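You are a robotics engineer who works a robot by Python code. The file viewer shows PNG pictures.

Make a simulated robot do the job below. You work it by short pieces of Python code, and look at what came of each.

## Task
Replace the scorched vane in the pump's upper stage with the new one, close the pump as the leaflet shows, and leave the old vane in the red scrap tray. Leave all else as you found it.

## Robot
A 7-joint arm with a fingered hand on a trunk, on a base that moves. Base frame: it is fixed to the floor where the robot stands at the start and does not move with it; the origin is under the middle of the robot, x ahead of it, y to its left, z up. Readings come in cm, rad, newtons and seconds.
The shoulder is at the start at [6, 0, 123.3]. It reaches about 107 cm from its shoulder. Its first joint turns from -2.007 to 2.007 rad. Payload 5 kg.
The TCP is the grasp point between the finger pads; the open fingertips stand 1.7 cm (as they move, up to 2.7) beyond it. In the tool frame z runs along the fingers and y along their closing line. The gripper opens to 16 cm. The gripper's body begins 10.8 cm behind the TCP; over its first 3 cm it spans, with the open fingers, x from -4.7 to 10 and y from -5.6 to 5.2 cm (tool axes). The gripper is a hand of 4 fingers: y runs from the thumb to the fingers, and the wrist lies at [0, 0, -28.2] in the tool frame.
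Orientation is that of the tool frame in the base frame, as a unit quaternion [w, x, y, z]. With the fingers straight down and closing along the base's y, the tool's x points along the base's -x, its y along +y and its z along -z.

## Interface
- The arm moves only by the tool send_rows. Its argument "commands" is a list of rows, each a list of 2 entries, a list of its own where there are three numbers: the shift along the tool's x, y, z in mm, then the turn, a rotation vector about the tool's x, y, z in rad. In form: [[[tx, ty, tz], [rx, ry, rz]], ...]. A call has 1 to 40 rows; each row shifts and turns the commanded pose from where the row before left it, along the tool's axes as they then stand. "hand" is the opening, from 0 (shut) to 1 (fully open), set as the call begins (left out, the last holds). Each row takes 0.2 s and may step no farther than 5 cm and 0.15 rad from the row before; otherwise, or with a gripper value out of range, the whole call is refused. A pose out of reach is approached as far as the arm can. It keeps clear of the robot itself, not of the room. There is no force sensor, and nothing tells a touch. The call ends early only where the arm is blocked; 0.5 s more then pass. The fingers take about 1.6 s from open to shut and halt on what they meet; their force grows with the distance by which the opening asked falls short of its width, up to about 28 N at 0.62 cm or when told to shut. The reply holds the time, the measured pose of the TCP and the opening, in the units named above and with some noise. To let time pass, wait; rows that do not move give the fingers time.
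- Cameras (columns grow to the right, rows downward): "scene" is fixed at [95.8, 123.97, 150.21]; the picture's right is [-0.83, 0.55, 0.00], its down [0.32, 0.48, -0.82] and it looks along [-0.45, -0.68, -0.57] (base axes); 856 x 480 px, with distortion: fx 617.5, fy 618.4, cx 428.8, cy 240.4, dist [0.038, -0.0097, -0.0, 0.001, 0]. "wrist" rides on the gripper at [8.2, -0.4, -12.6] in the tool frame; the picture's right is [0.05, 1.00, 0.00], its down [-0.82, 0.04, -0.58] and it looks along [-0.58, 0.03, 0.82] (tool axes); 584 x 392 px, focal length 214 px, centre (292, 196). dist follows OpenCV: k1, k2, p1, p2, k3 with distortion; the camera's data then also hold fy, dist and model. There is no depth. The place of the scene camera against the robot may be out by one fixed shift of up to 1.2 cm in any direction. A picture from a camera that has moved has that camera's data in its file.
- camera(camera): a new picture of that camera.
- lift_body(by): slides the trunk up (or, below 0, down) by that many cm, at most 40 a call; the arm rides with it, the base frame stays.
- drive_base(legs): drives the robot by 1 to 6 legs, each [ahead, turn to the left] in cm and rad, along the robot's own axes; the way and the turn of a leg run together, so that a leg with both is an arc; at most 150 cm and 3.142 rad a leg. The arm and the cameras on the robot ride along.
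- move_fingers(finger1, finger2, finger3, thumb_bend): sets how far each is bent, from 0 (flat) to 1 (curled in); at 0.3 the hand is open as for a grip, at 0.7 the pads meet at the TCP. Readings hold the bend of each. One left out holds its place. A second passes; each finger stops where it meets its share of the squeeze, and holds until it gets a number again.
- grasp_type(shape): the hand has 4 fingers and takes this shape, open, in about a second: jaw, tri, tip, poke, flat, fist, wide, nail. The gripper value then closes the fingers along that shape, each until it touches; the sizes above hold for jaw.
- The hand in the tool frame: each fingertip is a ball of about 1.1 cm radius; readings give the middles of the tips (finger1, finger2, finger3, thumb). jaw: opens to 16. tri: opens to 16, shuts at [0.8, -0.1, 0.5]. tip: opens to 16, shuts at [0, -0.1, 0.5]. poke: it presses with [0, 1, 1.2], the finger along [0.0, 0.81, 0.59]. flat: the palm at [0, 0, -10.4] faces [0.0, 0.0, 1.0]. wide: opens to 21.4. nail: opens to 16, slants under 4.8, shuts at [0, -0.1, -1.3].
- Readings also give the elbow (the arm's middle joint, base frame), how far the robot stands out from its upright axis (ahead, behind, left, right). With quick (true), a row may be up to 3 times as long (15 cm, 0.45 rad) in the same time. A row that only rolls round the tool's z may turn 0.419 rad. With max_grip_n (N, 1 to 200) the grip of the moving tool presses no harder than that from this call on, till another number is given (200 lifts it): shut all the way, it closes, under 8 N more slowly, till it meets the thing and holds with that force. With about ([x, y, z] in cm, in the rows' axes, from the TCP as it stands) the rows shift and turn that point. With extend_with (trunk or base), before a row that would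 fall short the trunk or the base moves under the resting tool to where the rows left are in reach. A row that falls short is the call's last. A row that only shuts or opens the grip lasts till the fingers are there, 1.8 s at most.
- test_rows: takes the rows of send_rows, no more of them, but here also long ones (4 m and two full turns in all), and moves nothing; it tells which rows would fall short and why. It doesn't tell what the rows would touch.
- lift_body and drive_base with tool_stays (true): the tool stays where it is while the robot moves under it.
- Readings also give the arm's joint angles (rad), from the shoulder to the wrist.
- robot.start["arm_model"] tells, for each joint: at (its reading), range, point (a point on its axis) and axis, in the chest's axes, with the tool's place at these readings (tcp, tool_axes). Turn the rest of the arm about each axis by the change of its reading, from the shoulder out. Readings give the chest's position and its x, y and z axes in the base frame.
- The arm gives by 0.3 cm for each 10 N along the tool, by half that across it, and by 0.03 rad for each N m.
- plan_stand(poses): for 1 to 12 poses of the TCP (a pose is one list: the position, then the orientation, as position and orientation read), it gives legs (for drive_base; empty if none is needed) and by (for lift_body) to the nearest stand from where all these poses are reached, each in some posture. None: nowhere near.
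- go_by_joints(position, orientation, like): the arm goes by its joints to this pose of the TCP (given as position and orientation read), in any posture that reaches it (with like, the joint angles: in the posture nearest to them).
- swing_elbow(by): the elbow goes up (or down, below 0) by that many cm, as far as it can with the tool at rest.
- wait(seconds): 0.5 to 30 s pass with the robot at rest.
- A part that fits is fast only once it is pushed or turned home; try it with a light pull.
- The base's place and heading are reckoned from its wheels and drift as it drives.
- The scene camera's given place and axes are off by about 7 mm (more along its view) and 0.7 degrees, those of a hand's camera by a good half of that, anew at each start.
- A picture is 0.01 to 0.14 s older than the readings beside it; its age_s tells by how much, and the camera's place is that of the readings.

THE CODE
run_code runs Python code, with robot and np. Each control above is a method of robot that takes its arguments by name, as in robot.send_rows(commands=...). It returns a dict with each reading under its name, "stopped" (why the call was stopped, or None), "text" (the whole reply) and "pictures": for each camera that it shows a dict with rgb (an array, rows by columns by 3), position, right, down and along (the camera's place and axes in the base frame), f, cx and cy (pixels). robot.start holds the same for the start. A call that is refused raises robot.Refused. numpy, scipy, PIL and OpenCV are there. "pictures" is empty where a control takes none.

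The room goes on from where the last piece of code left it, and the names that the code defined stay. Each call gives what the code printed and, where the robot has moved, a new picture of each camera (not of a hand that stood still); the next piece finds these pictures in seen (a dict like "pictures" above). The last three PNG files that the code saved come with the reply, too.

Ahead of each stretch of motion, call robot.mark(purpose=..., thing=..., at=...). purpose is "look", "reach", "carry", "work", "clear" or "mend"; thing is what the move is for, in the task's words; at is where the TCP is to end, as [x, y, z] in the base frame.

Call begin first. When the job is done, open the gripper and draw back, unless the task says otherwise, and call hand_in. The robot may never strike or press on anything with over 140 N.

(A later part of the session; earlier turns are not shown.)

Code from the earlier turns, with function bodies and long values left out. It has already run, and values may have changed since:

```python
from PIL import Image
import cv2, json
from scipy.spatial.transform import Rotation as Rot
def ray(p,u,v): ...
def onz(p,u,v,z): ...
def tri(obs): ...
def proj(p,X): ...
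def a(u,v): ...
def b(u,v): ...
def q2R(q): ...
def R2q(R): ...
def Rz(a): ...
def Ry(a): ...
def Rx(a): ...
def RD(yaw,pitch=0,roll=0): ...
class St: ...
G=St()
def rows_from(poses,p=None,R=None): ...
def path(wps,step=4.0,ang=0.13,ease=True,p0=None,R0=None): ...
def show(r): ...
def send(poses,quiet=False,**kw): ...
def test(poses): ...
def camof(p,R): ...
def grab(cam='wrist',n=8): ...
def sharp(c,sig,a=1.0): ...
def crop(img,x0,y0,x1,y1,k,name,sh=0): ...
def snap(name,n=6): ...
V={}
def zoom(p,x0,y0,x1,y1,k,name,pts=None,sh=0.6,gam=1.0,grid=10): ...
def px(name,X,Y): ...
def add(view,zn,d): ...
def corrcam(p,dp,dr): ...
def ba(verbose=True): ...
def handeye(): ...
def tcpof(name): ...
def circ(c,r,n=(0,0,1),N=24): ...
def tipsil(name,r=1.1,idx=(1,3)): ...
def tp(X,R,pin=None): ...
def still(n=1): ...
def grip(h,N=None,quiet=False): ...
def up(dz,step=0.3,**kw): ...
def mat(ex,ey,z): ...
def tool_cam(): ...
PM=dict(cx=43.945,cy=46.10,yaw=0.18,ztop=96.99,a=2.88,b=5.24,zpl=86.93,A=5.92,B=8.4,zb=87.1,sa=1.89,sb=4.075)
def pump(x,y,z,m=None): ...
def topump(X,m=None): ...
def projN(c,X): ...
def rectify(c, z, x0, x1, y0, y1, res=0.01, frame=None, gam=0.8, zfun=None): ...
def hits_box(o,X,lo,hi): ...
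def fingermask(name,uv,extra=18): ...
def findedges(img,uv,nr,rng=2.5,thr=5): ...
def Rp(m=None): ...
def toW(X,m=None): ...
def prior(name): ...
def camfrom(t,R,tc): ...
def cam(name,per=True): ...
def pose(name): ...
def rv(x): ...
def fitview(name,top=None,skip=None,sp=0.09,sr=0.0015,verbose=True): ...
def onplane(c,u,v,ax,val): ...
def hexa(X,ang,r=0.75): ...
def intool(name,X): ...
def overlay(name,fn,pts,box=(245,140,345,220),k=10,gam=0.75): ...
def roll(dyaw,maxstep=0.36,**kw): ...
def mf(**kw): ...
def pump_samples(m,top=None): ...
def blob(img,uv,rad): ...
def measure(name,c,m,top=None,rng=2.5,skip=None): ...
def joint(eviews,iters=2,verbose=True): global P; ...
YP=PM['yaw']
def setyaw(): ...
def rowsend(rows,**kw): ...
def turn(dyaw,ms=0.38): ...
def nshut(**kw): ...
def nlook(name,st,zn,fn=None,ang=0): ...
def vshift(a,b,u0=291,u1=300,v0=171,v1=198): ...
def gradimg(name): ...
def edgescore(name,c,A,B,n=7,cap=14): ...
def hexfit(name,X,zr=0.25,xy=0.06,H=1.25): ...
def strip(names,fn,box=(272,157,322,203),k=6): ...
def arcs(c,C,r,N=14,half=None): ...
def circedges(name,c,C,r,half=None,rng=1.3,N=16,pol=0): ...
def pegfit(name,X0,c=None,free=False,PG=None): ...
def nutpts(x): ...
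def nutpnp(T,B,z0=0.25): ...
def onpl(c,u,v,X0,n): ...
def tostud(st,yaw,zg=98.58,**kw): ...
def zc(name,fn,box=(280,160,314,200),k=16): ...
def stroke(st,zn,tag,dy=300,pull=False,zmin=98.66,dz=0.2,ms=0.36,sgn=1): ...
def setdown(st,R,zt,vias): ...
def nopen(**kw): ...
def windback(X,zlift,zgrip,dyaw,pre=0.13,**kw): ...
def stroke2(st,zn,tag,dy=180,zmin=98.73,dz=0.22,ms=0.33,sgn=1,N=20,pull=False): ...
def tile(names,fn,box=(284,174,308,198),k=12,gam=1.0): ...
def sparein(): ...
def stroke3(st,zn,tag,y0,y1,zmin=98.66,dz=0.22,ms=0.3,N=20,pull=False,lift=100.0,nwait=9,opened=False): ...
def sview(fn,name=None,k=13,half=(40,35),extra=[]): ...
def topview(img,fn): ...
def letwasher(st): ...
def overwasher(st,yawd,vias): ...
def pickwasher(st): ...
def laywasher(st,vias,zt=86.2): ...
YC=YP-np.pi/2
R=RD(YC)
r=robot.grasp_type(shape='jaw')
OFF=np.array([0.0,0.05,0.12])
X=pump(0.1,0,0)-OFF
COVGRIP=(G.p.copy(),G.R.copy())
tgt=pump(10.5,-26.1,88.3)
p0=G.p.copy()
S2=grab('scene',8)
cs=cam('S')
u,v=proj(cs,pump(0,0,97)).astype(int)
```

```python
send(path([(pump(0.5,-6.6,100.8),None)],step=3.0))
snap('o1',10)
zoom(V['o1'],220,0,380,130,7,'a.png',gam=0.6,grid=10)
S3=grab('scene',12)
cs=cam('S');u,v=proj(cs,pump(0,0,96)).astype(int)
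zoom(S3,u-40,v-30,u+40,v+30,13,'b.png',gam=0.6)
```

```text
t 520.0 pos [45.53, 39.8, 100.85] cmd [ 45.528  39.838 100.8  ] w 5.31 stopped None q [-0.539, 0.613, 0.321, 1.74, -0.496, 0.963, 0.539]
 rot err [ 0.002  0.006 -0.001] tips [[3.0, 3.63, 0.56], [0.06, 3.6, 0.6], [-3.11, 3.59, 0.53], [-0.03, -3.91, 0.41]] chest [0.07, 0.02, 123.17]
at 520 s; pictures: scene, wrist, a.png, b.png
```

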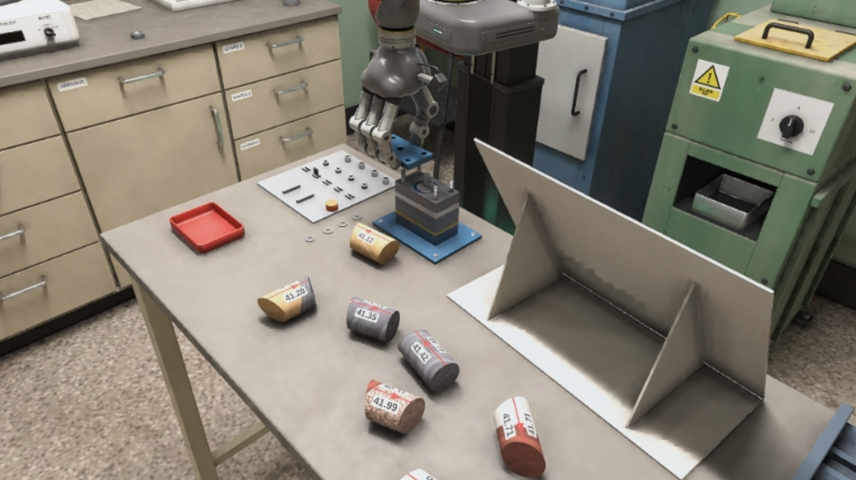

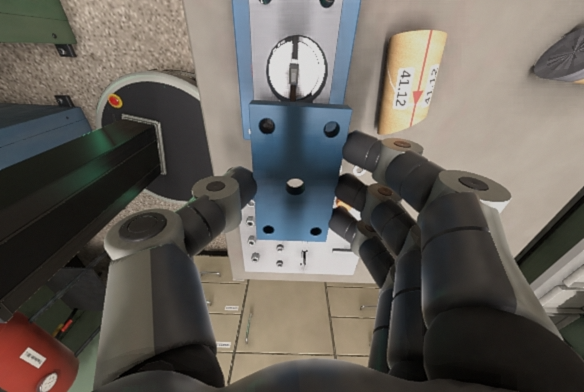

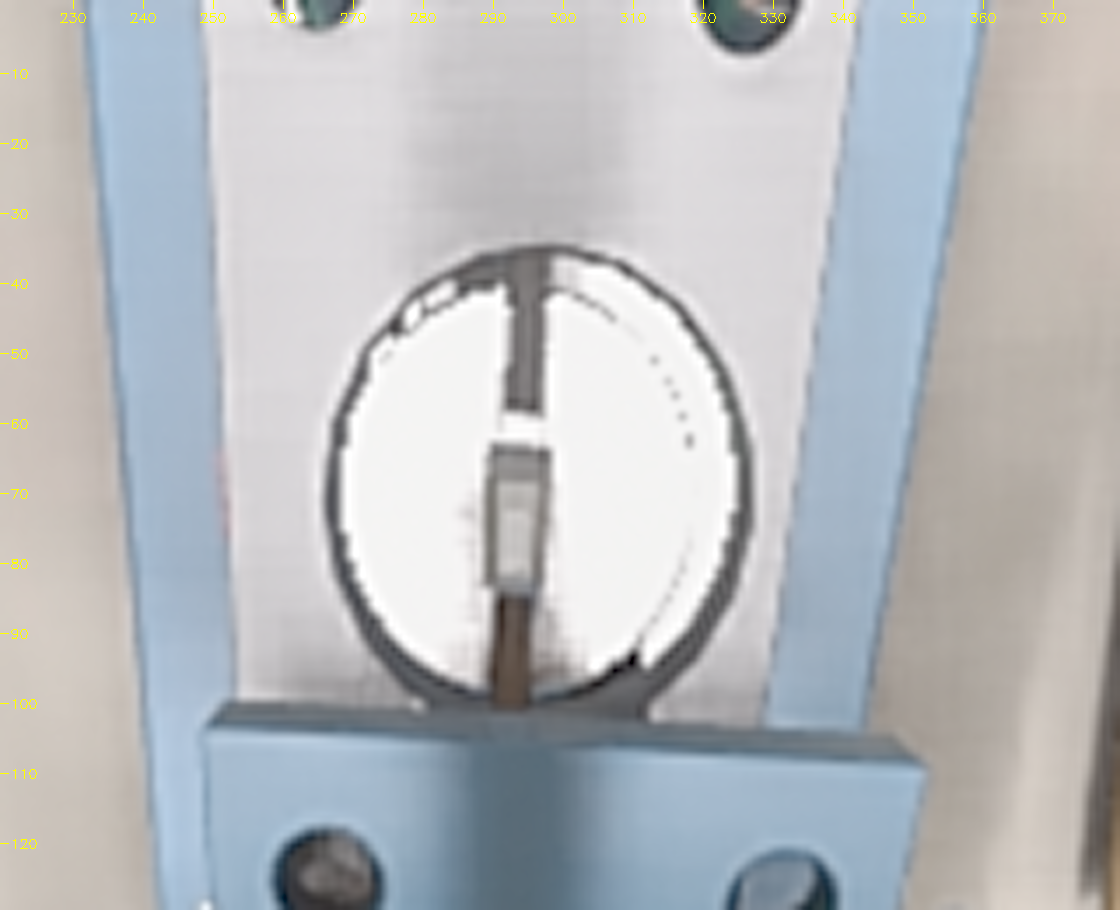

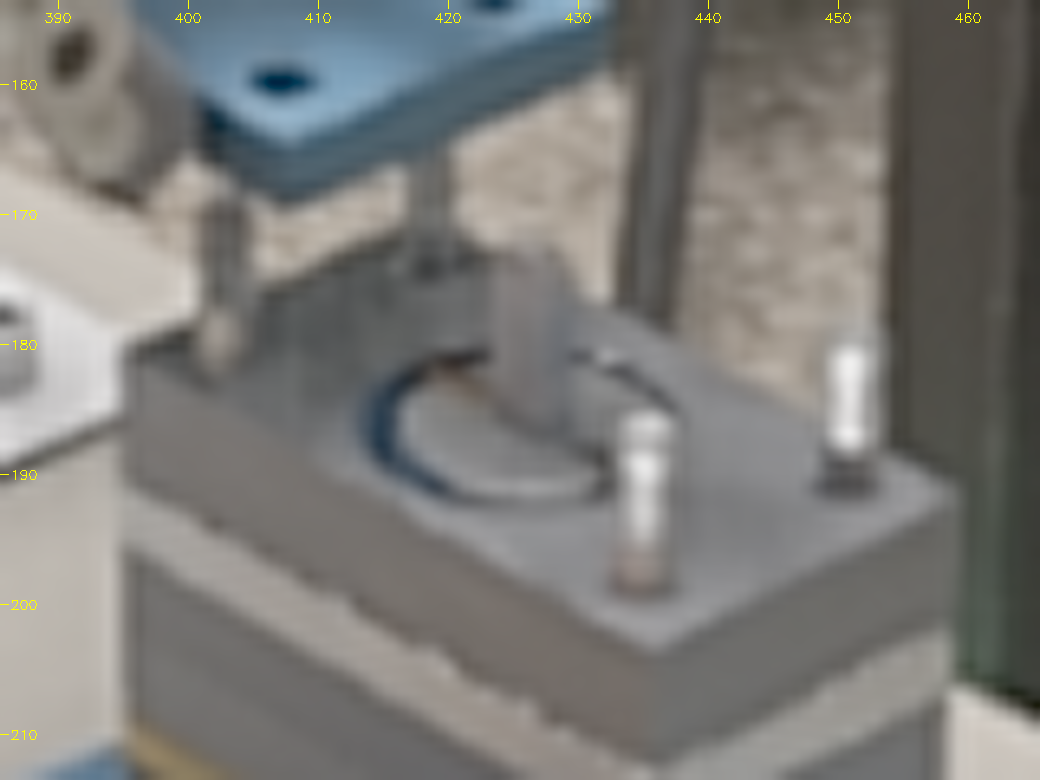

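```python
print(PM)
c=cam('o1');print(topump(c['position']))
cs=cam('S')
for nm,uv in dict(ringtop=(297,34.6),ringL=(266,70),ringR=(327,70),vaneout=(295,35),vanein=(294.3,58.5),vL=(291.5,50),vR=(297,50),rotR=(318,63),rotTop=(301,41),bL=(290,92),bR=(295.3,92),shaftTL=(289.5,67.5),shaftTR=(297.5,67.5),shaftBL=(289,84.5),shaftBR=(297,84.5)).items():
    print(nm,topump(onz(c,*uv,95.7 if 'shaft' not in nm else 98.35)))
zoom(V['o1'],255,25,340,110,12,'a.png',gam=2.0,grid=10,sh=0.3)
```

```text
{'cx': np.float64(43.87964399761125), 'cy': np.float64(46.24823199544497), 'yaw': np.float64(0.17612910623656855), 'ztop': np.float64(96.79998437834816), 'a': np.float64(2.881426042556648), 'b': np.float64(5.262940071846069), 'zpl': np.float64(86.64552965560232), 'A': np.float64(5.8563369018372695), 'B': np.float64(8.353242896558788), 'zb': np.float64(86.83721334028263), 'sa': 1.89, 'sb': 4.075, 'bx': np.float64(4.794629303407831), 'by': np.float64(7.292974008831841), 'bz': np.float64(86.93750055892774), 'z1': np.float64(92.60877055477971), 'z2': np.float64(93.59663214404598)}
[ -0.123   1.324 113.18 ]
ringtop [ 0.118  2.093 95.7  ]
ringL [-1.944 -0.005 95.7  ]
ringR [ 2.352  0.203 95.7  ]
vaneout [-0.011  2.066 95.7  ]
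vanein [ 0.013  0.773 95.7  ]
vL [-0.202  1.246 95.7  ]
vR [ 0.169  1.264 95.7  ]
rotR [ 1.67  0.59 95.7 ]
rotTop [ 0.403  1.768 95.7  ]
bL [-0.193 -1.333 95.7  ]
bR [ 0.201 -1.314 95.7  ]
shaftTL [-0.268  0.393 98.35 ]
shaftTR [ 0.207  0.416 98.35 ]
shaftBL [-0.262 -0.512 98.35 ]
shaftBR [ 0.233 -0.488 98.35 ]
at 520 s; pictures: a.png
```

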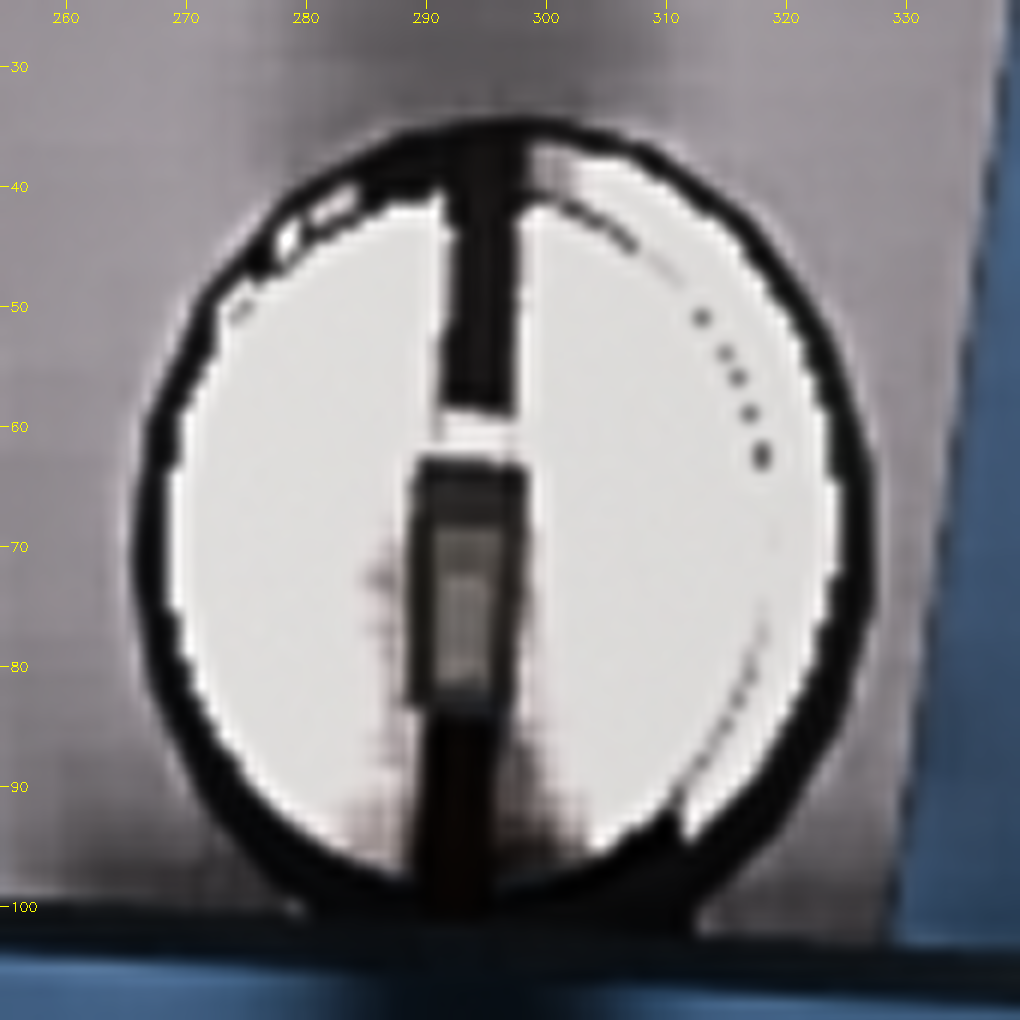

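```python
S3=grab('scene',40)
cs=cam('S');u,v=proj(cs,pump(0,0,96)).astype(int)
a=np.linspace(0,2*np.pi,48,endpoint=False)
pts=[tuple(proj(cs,pump(0.2+2.15*np.cos(t),2.15*np.sin(t),95.7)))+((255,0,0),) for t in a]
pts+=[tuple(proj(cs,pump(1.78*np.cos(t),1.78*np.sin(t),95.65)))+((0,255,0),) for t in a]
pts+=[tuple(proj(cs,pump(sx*2.88,sy*5.26,95.7)))+((255,255,0),) for sx in(-1,1) for sy in (-1,1)]
pts+=[tuple(proj(cs,pump(0,y,95.65)))+((0,255,255),) for y in (-2.07,-0.77,0.77,2.07)]
zoom(S3,u-34,v-20,u+36,v+24,16,'a.png',pts,gam=0.8)
im=S3['rgbf'][v-16:v+16,u-20:u+20]
im=cv2.resize(im,None,fx=26,fy=26,interpolation=cv2.INTER_LANCZOS4)
im=np.clip((im-30)*2.2,0,255).astype(np.uint8);Image.fromarray(im).save('b.png')
print(u,v,topump(cs['position']))
```

```text
426 184 [ 64.797  67.877 150.59 ]
at 520 s; pictures: a.png, b.png
```

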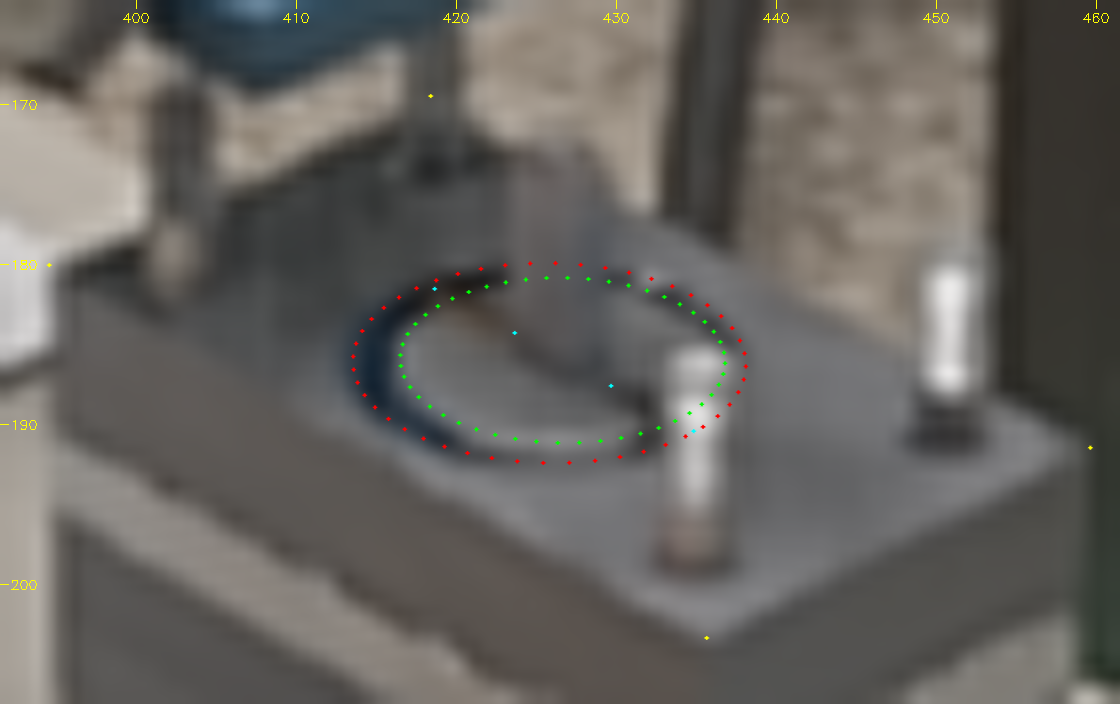

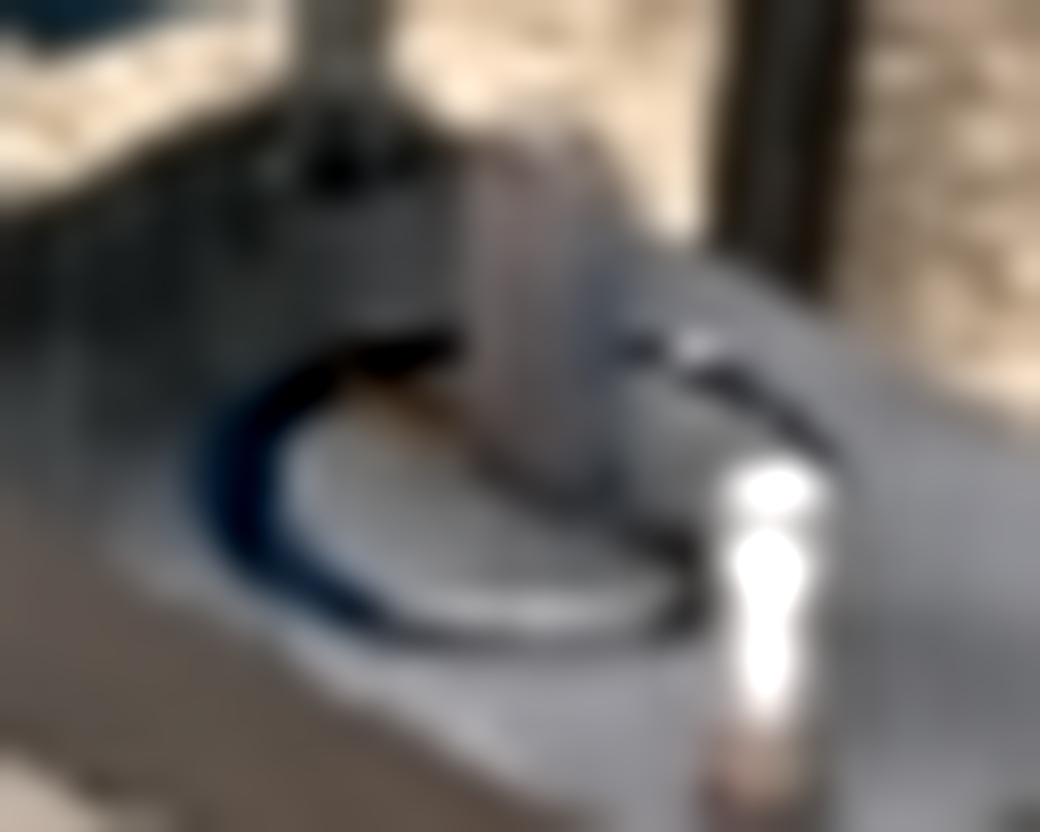

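```python
ps=path([(pump(3.5,-14,99.5),None),(pump(9.3,-24,93.5),None),(pump(10.5,-26.1,90.2),None)],step=3.5)
test(ps)
send(ps)
snap('c3',8)
c=cam('c3')
pts=[pump(x,y,87.0) for x in (8.5,12.5) for y in (-23.7,-28.5)]+[pump(3.2,-29.8,88.4)]
zoom(V['c3'],170,60,420,290,4,'a.png',[tuple(proj(c,x)) for x in pts],gam=0.8,grid=20)
sview('b.png',k=9,half=(55,50),extra=pts)
```

```text
8 every row is in reach
fingertips at the last pose, as now bent (base frame): [[61.8, 26.0, 89.6], [62.3, 23.1, 89.6], [62.9, 20.1, 89.6], [54.9, 21.8, 89.8]]
t 522.0 pos [58.91, 22.53, 90.22] cmd [58.79  22.392 90.2  ] w 5.3 stopped None q [-0.204, 0.824, 0.26, 1.686, -0.501, 0.782, 0.239]
 rot err [ 0.003  0.003 -0.001] tips [[3.0, 3.63, 0.56], [0.06, 3.6, 0.6], [-3.11, 3.59, 0.53], [-0.03, -3.91, 0.41]] chest [0.07, -0.0, 123.16]
at 522 s; pictures: scene, wrist, a.png, b.png
```

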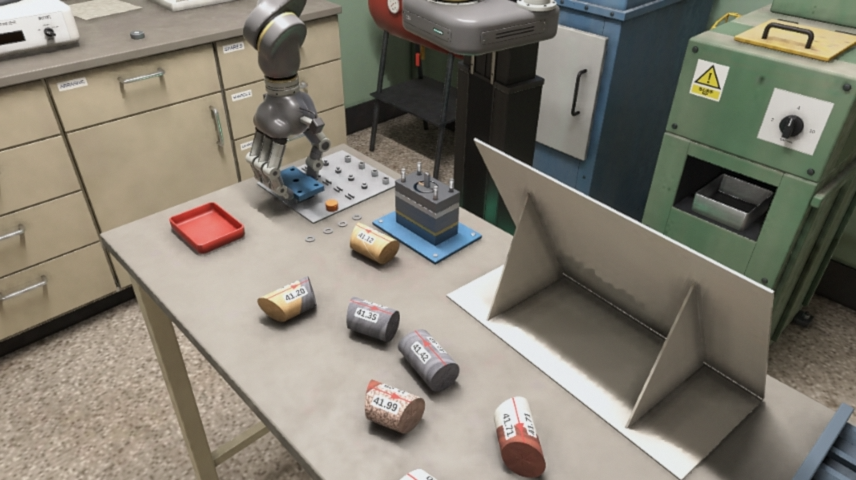

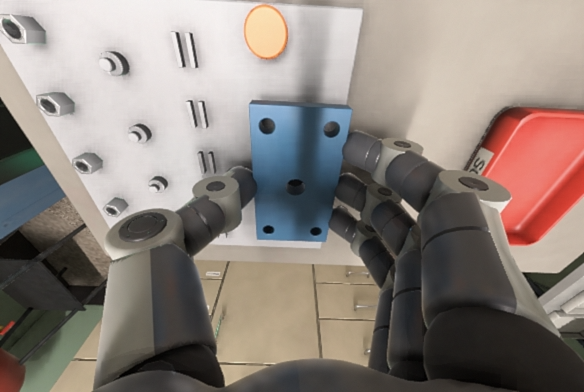

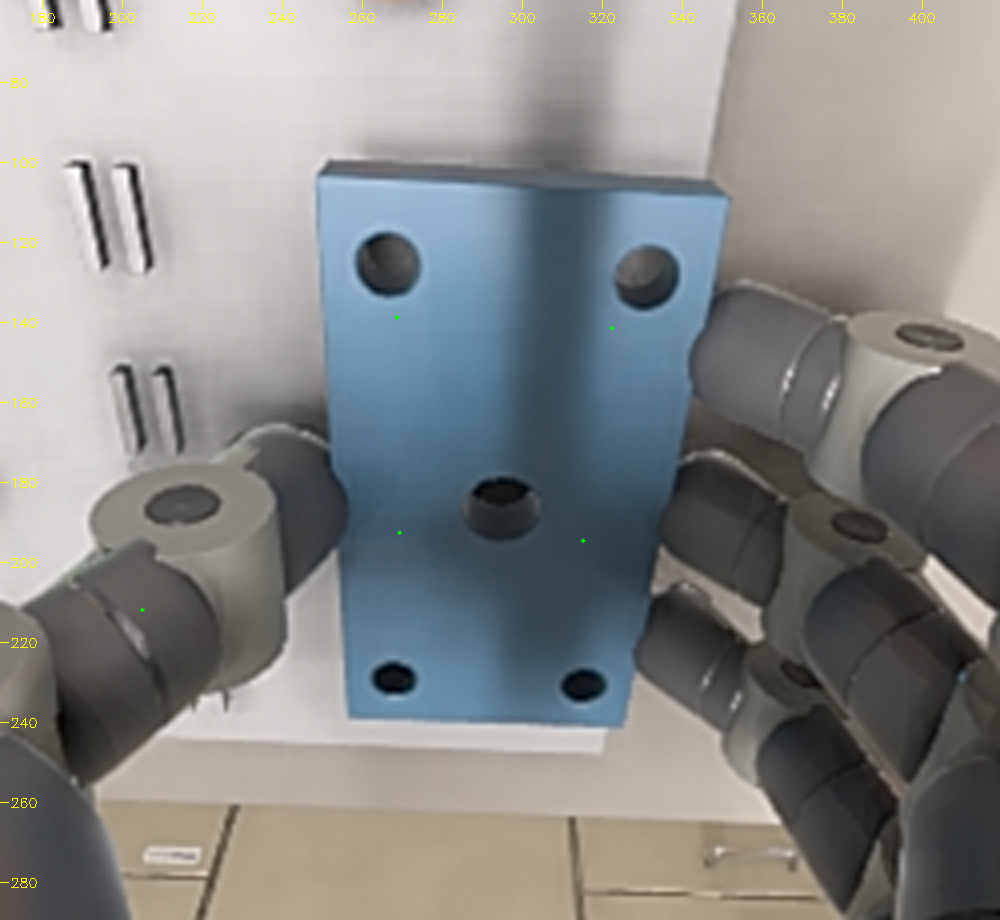

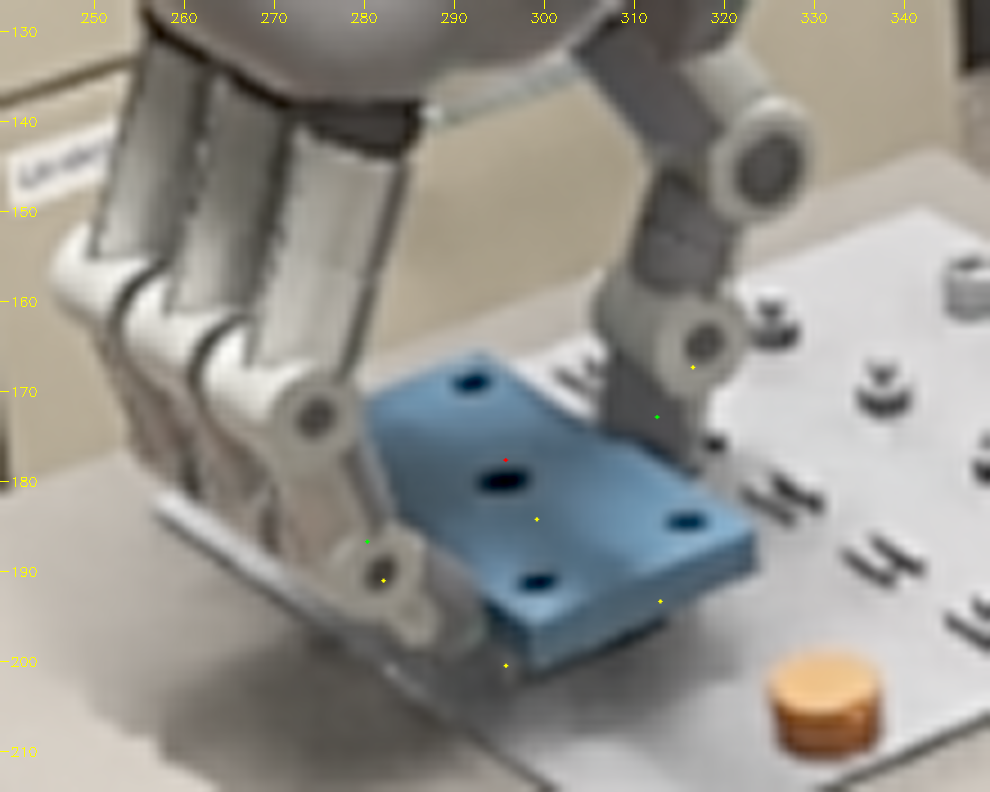

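```python
p0=G.p.copy()
send([(np.r_[p0[:2],z],G.R) for z in (89.5,88.95,88.6,88.4,88.3)])
snap('c4',6)
print(G.last['position'])
sview('b.png',k=9,half=(55,50))
zoom(V['c4'],170,60,420,290,4,'a.png',gam=0.8,grid=20)
print(vshift('c3','c4') if False else '')
```

```text
t 523.0 pos [58.76, 22.39, 88.78] cmd [58.79  22.392 88.3  ] w 5.29 stopped None q [-0.209, 0.85, 0.25, 1.688, -0.501, 0.744, 0.258]
 rot err [-0.003  0.005  0.002] tips [[3.0, 3.63, 0.56], [0.06, 3.6, 0.6], [-3.11, 3.59, 0.53], [-0.03, -3.91, 0.41]] chest [0.03, -0.04, 123.18]
[58.76, 22.39, 88.78]
at 523 s; pictures: scene, wrist, b.png, a.png
```

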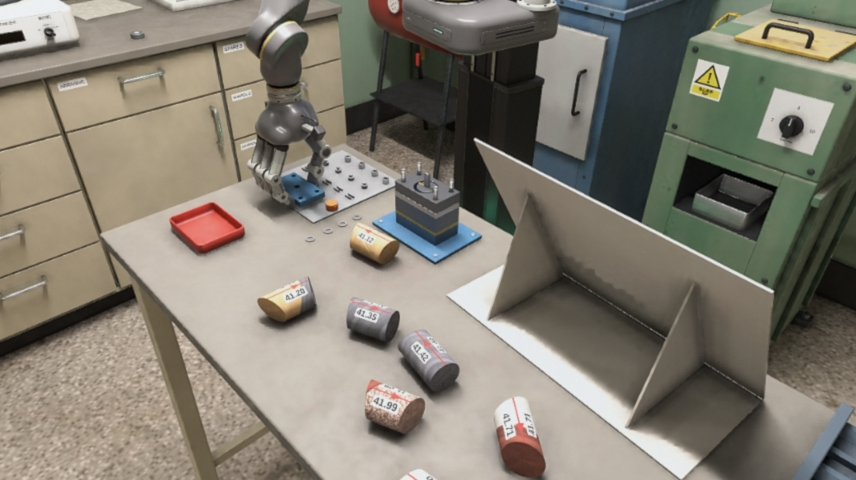

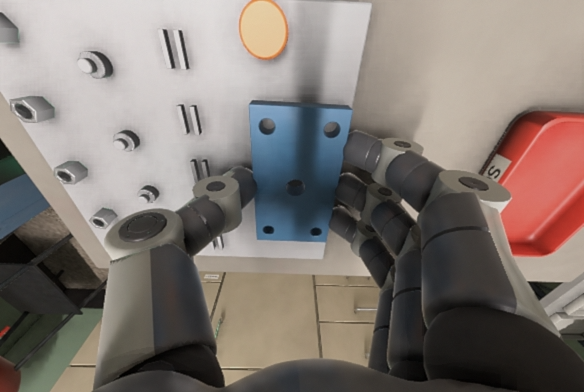

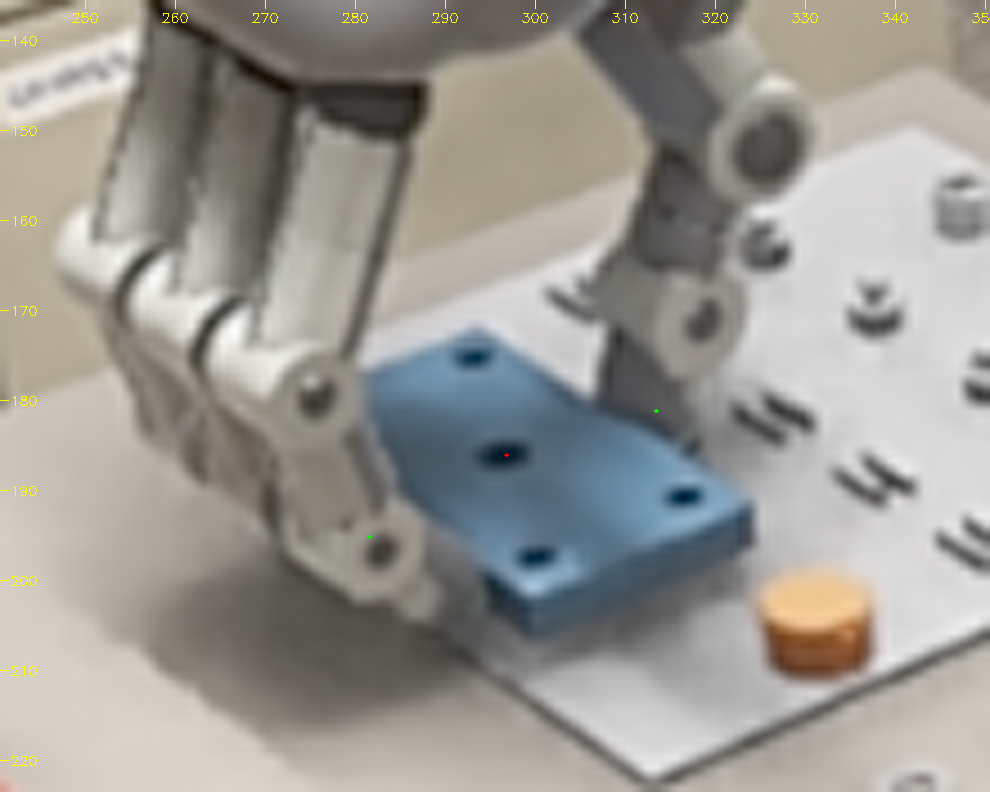

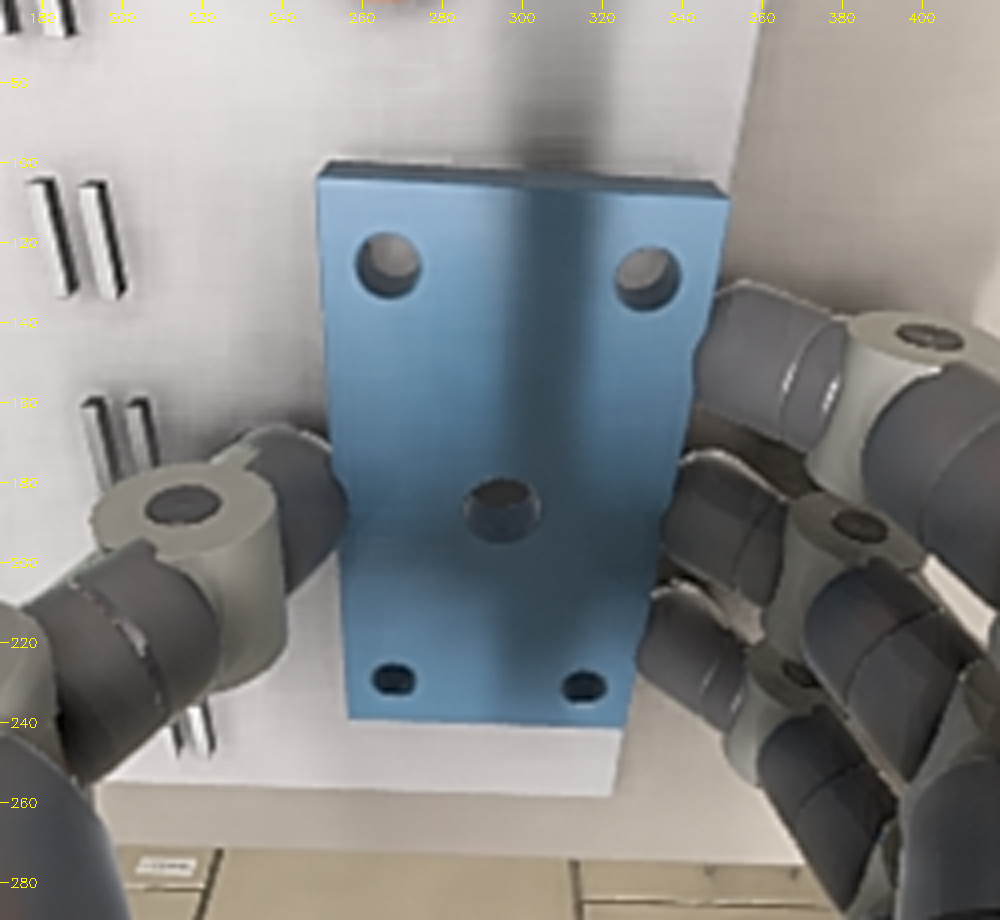

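```python
up(0.4,0.4,quiet=True)
snap('c5',6)
COVSET=(G.p.copy(),G.R.copy(),np.array(G.last['position']))
robot.mark(purpose='clear',thing='pump cover',at=[float(x) for x in G.p+[0,0,3]])
send(still(2),hand=0.47)
snap('c6',6)
tgt=np.r_[COVGRIP[0][:2] if isinstance(COVGRIP,(tuple,list)) else COVGRIP[:2],97.6]
print(tgt,COVGRIP)
zoom(V['c6'],170,60,420,290,4,'a.png',gam=0.8,grid=20)
```

```text
t 524.8 pos [58.84, 22.44, 88.75] cmd [58.79  22.392 88.7  ] w 7.38 stopped None q [-0.209, 0.848, 0.251, 1.686, -0.501, 0.752, 0.253]
 rot err [ 0.002  0.006 -0.001] tips [[3.02, 4.73, 0.59], [-0.03, 4.75, 0.62], [-3.09, 4.83, 0.54], [-0.02, -5.05, 0.44]] chest [0.07, -0.01, 123.16]
[44.057 46.23  97.6  ] (array([44.057, 46.23 , 97.   ]), array([[-0.175,  0.985,  0.   ],
       [ 0.985,  0.175,  0.   ],
       [ 0.   ,  0.   , -1.   ]]))
at 525 s; pictures: scene, wrist, a.png
```

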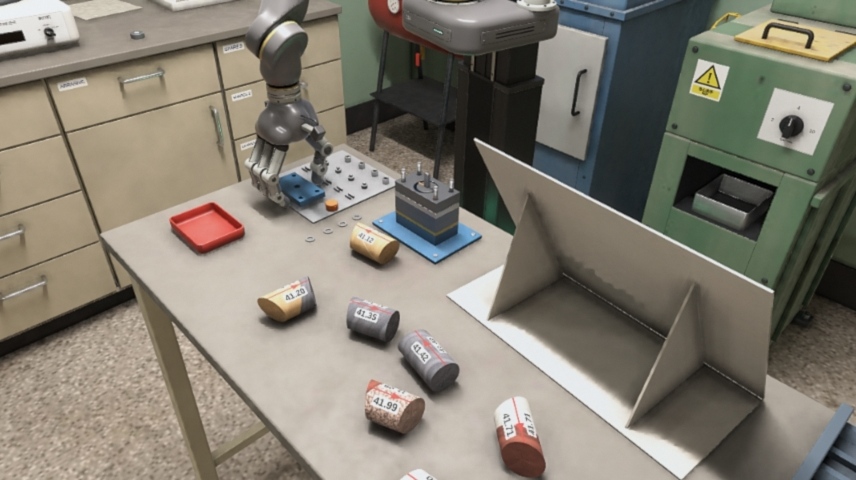

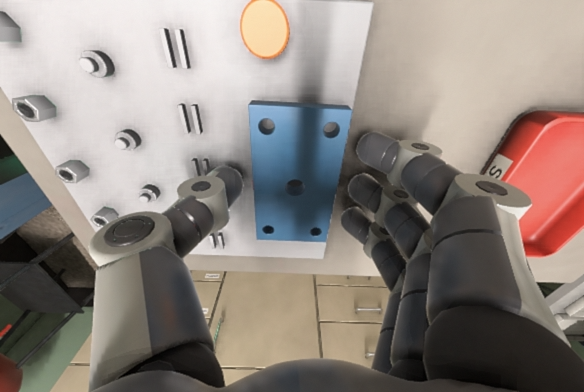

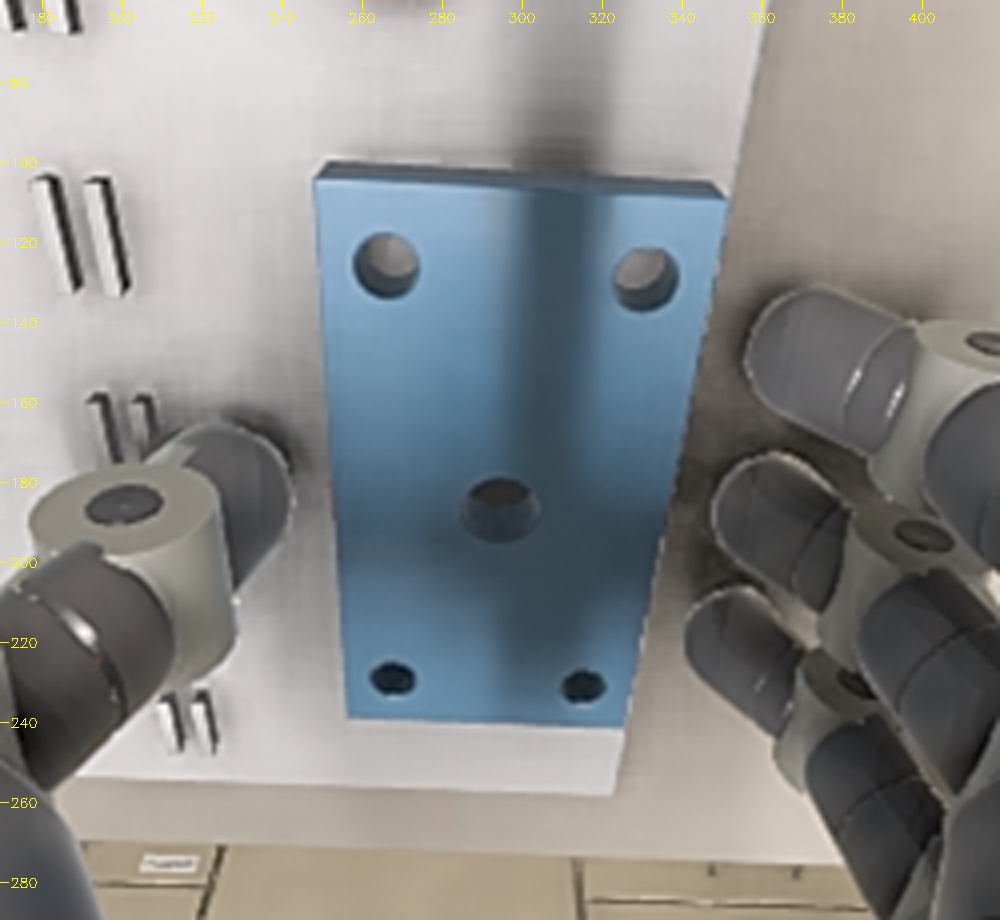

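```python
RINGP=np.r_[COVGRIP[0][:2],95.6]
robot.mark(purpose='reach',thing='upper ring of the pump',at=[float(x) for x in RINGP])
q=topump(RINGP)
ps=path([(pump(10.3,-25.6,92.5),None),(pump(4.5,-17,99.0),None),(pump(q[0],-8.5,99.3),None)],step=3.8)
send(ps)
snap('o2',12)
fitview('o2',top=95.7)
zoom(V['o2'],245,0,345,100,10,'a.png',gam=0.9,grid=10,sh=0.3)
print(topump(cam('o2')['position']))
```

```text
t 526.9 pos [45.65, 37.8, 99.47] cmd [45.538 37.91  99.3  ] w 7.39 stopped None q [-0.52, 0.607, 0.307, 1.791, -0.482, 0.908, 0.534]
 rot err [0.003 0.003 0.002] tips [[3.02, 4.73, 0.59], [-0.03, 4.75, 0.62], [-3.09, 4.83, 0.54], [-0.02, -5.05, 0.44]] chest [0.09, -0.02, 123.16]
o2 n 65 med 0.3 tcp(pump) [ 0.359 -8.49  99.592] -cmd [0.183 0.042 0.292] -prior [0.032 0.187 0.088] sd [0.024 0.056 0.053]
[ -0.197  -0.496 111.859]
at 527 s; pictures: scene, wrist, a.png
```

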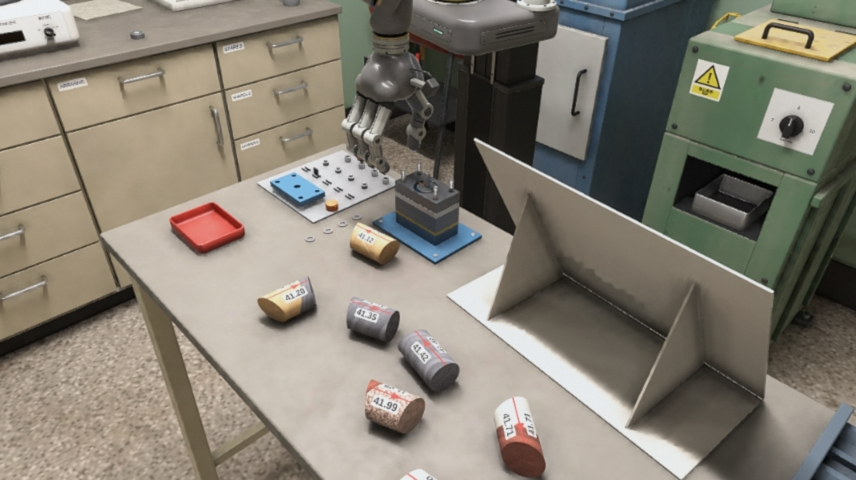

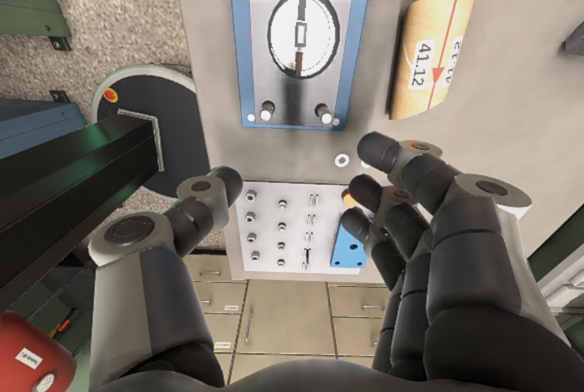

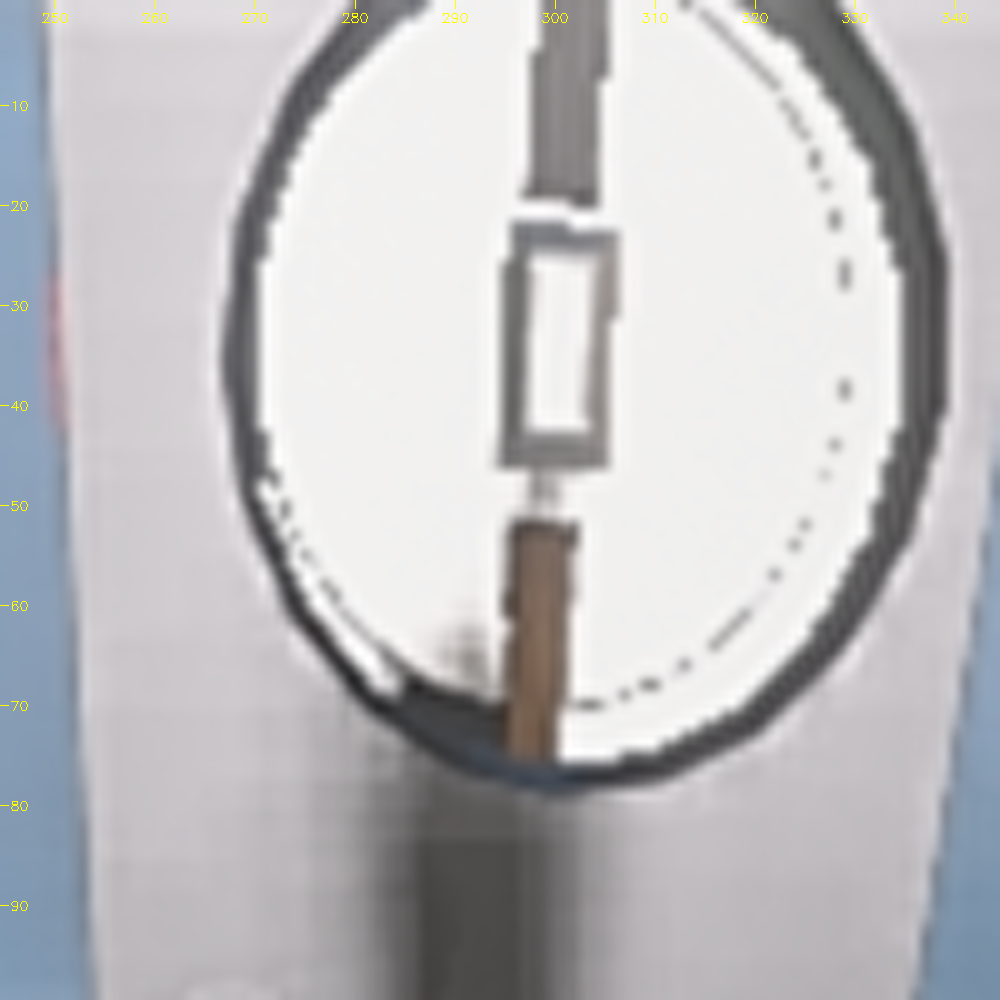

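```python
c=cam('o2')
for nm,uv in dict(ringbot=(301,78.3),ringL=(266.7,35),ringR=(339,33),vout=(297.6,75.5),vin=(298.7,51.5),vL=(295.2,72),vR=(300.4,72),sL=(295,53),sR=(302.4,53),rotR=(329,33),rotB=(303,70),gL=(297.6,12),gR=(304.6,12),gin=(300.5,19.7),shaftTL=(295,22),shaftTR=(306.3,22.6),shaftBL=(294.3,46),shaftBR=(305.3,46.2)).items():
    print(nm,topump(onz(c,*uv,95.65 if 'shaft' not in nm else 98.1)))
im=rectify(c,95.65,-2.6,2.6,-2.6,2.6,0.005,gam=1.2);Image.fromarray(im).save('a.png')
ps=path([(pump(q[0],-3.0,98.6),None),(RINGP+[0,0,0.9],None),(RINGP,None)],step=2.5)
send(ps)
snap('r0',8);fitview('r0',top=95.7)
sview('b.png','r0',k=9,half=(55,50))
```

```text
ringbot [ 0.322 -2.2   95.65 ]
ringL [-1.914  0.011 95.65 ]
ringR [ 2.438  0.304 95.65 ]
vout [ 0.086 -2.047 95.65 ]
vin [ 0.075 -0.728 95.65 ]
vL [-0.084 -1.853 95.65 ]
vR [ 0.257 -1.838 95.65 ]
sL [-0.153 -0.817 95.65 ]
sR [ 0.312 -0.796 95.65 ]
rotR [ 1.838  0.277 95.65 ]
rotB [ 0.419 -1.716 95.65 ]
gL [-0.108  1.155 95.65 ]
gR [ 0.295  1.173 95.65 ]
gin [ 0.082  0.819 95.65 ]
shaftTL [-0.228  0.519 98.1  ]
shaftTR [ 0.338  0.521 98.1  ]
shaftBL [-0.213 -0.464 98.1  ]
shaftBR [ 0.366 -0.446 98.1  ]
t 528.3 pos [44.14, 46.2, 95.75] cmd [44.057 46.23  95.6  ] w 7.39 stopped None q [-0.663, 0.773, 0.3, 1.604, -0.534, 0.942, 0.656]
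 rot err [0.003 0.003 0.   ] tips [[3.02, 4.73, 0.59], [-0.03, 4.75, 0.62], [-3.09, 4.83, 0.54], [-0.02, -5.05, 0.44]] chest [0.08, -0.0, 123.17]
r0 n 134 med 0.17 tcp(pump) [ 0.377 -0.064 95.775] -cmd [0.205 0.021 0.175] -prior [ 0.107  0.077 -0.007] sd [0.012 0.013 0.023]
at 528 s; pictures: scene, wrist, a.png, b.png
```

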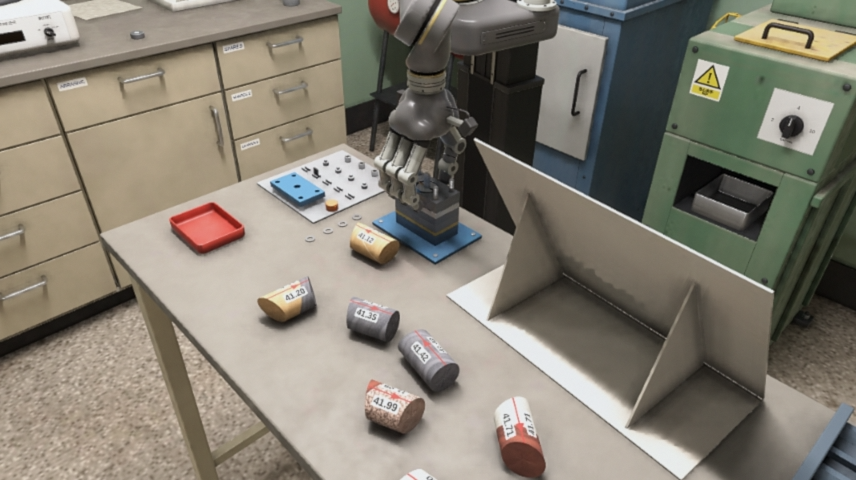

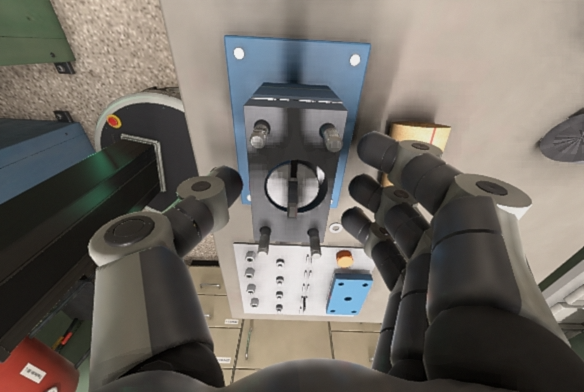

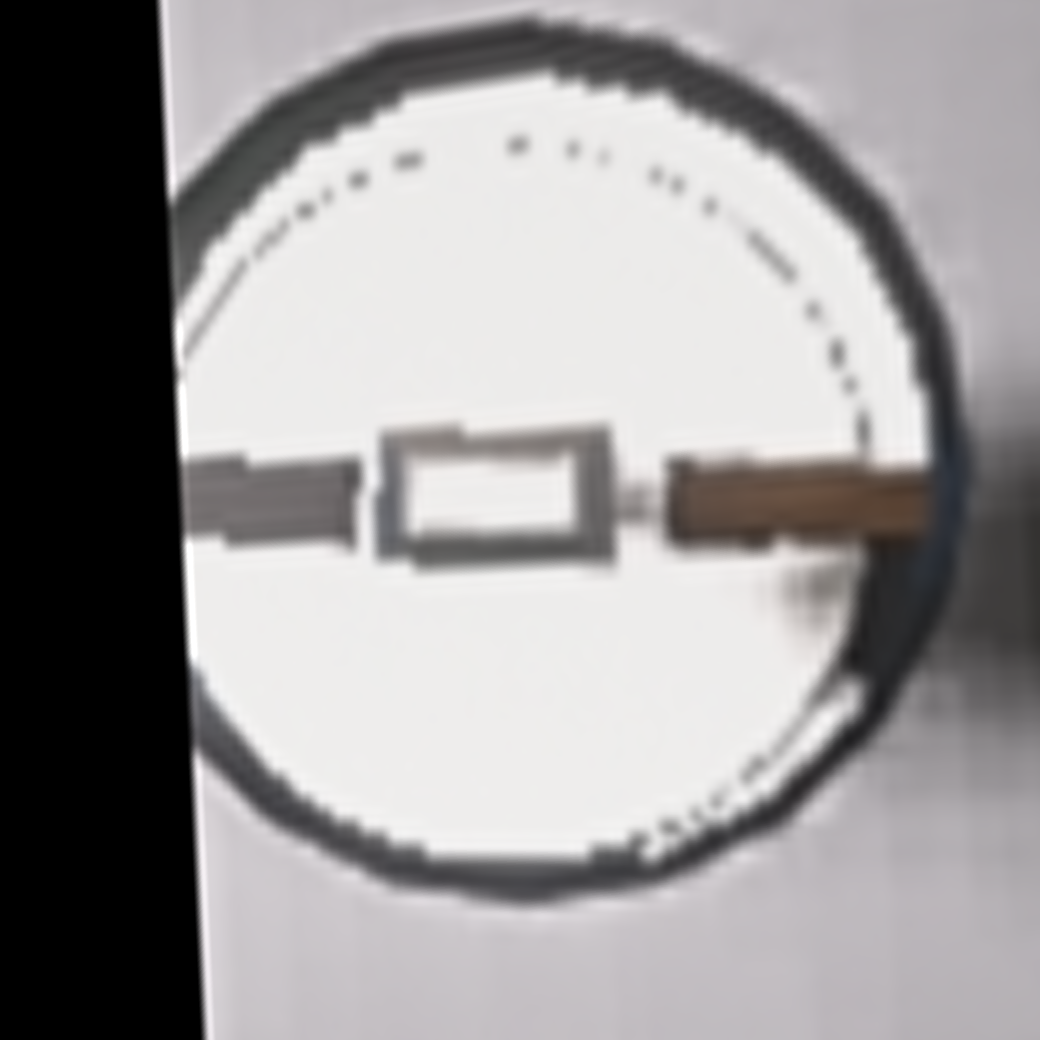

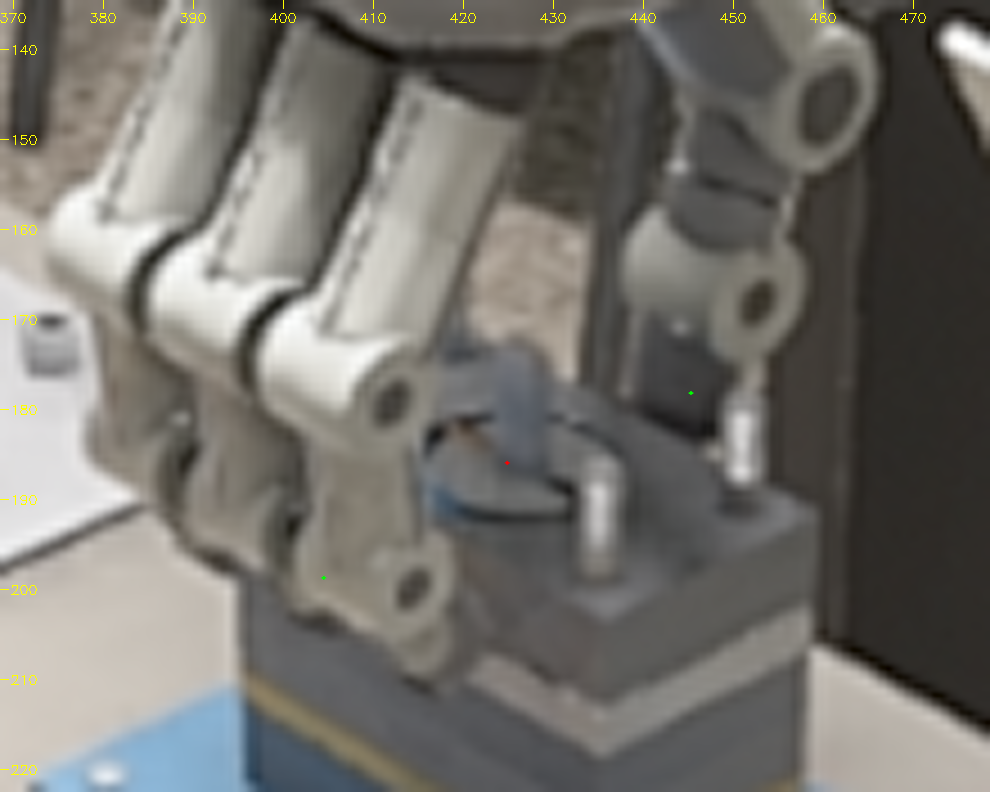

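```python
d=pump(-0.22,0.04,-0.3)-pump(0,0,0)
send([(G.p+d*0.6,G.R),(G.p+d,G.R)],quiet=True)
send(still(6),hand=0,max_grip_n=26)
snap('r1',10);fitview('r1',top=95.7)
RINGGRIP=(G.p.copy(),G.R.copy(),np.array(G.last['position']))
print(intool('r1',pump(0,0,95.7)))
zoom(V['r1'],215,70,375,260,6,'a.png',gam=0.7,grid=10)
```

```text
t 531.3 pos [43.89, 46.28, 95.4] cmd [43.833 46.231 95.3  ] w 5.27 stopped None q [-0.667, 0.775, 0.298, 1.611, -0.532, 0.93, 0.665]
 rot err [0.001 0.004 0.   ] tips [[3.09, 3.57, 0.57], [-0.04, 3.58, 0.6], [-3.03, 3.61, 0.65], [0.02, -3.85, 0.43]] chest [0.06, -0.01, 123.17]
r1 n 120 med 0.14 tcp(pump) [ 0.056  0.038 95.413] -cmd [0.094 0.065 0.113] -prior [-0.047  0.004 -0.004] sd [0.015 0.01  0.029]
[-0.037 -0.056 -0.287]
at 531 s; pictures: scene, wrist, a.png
```

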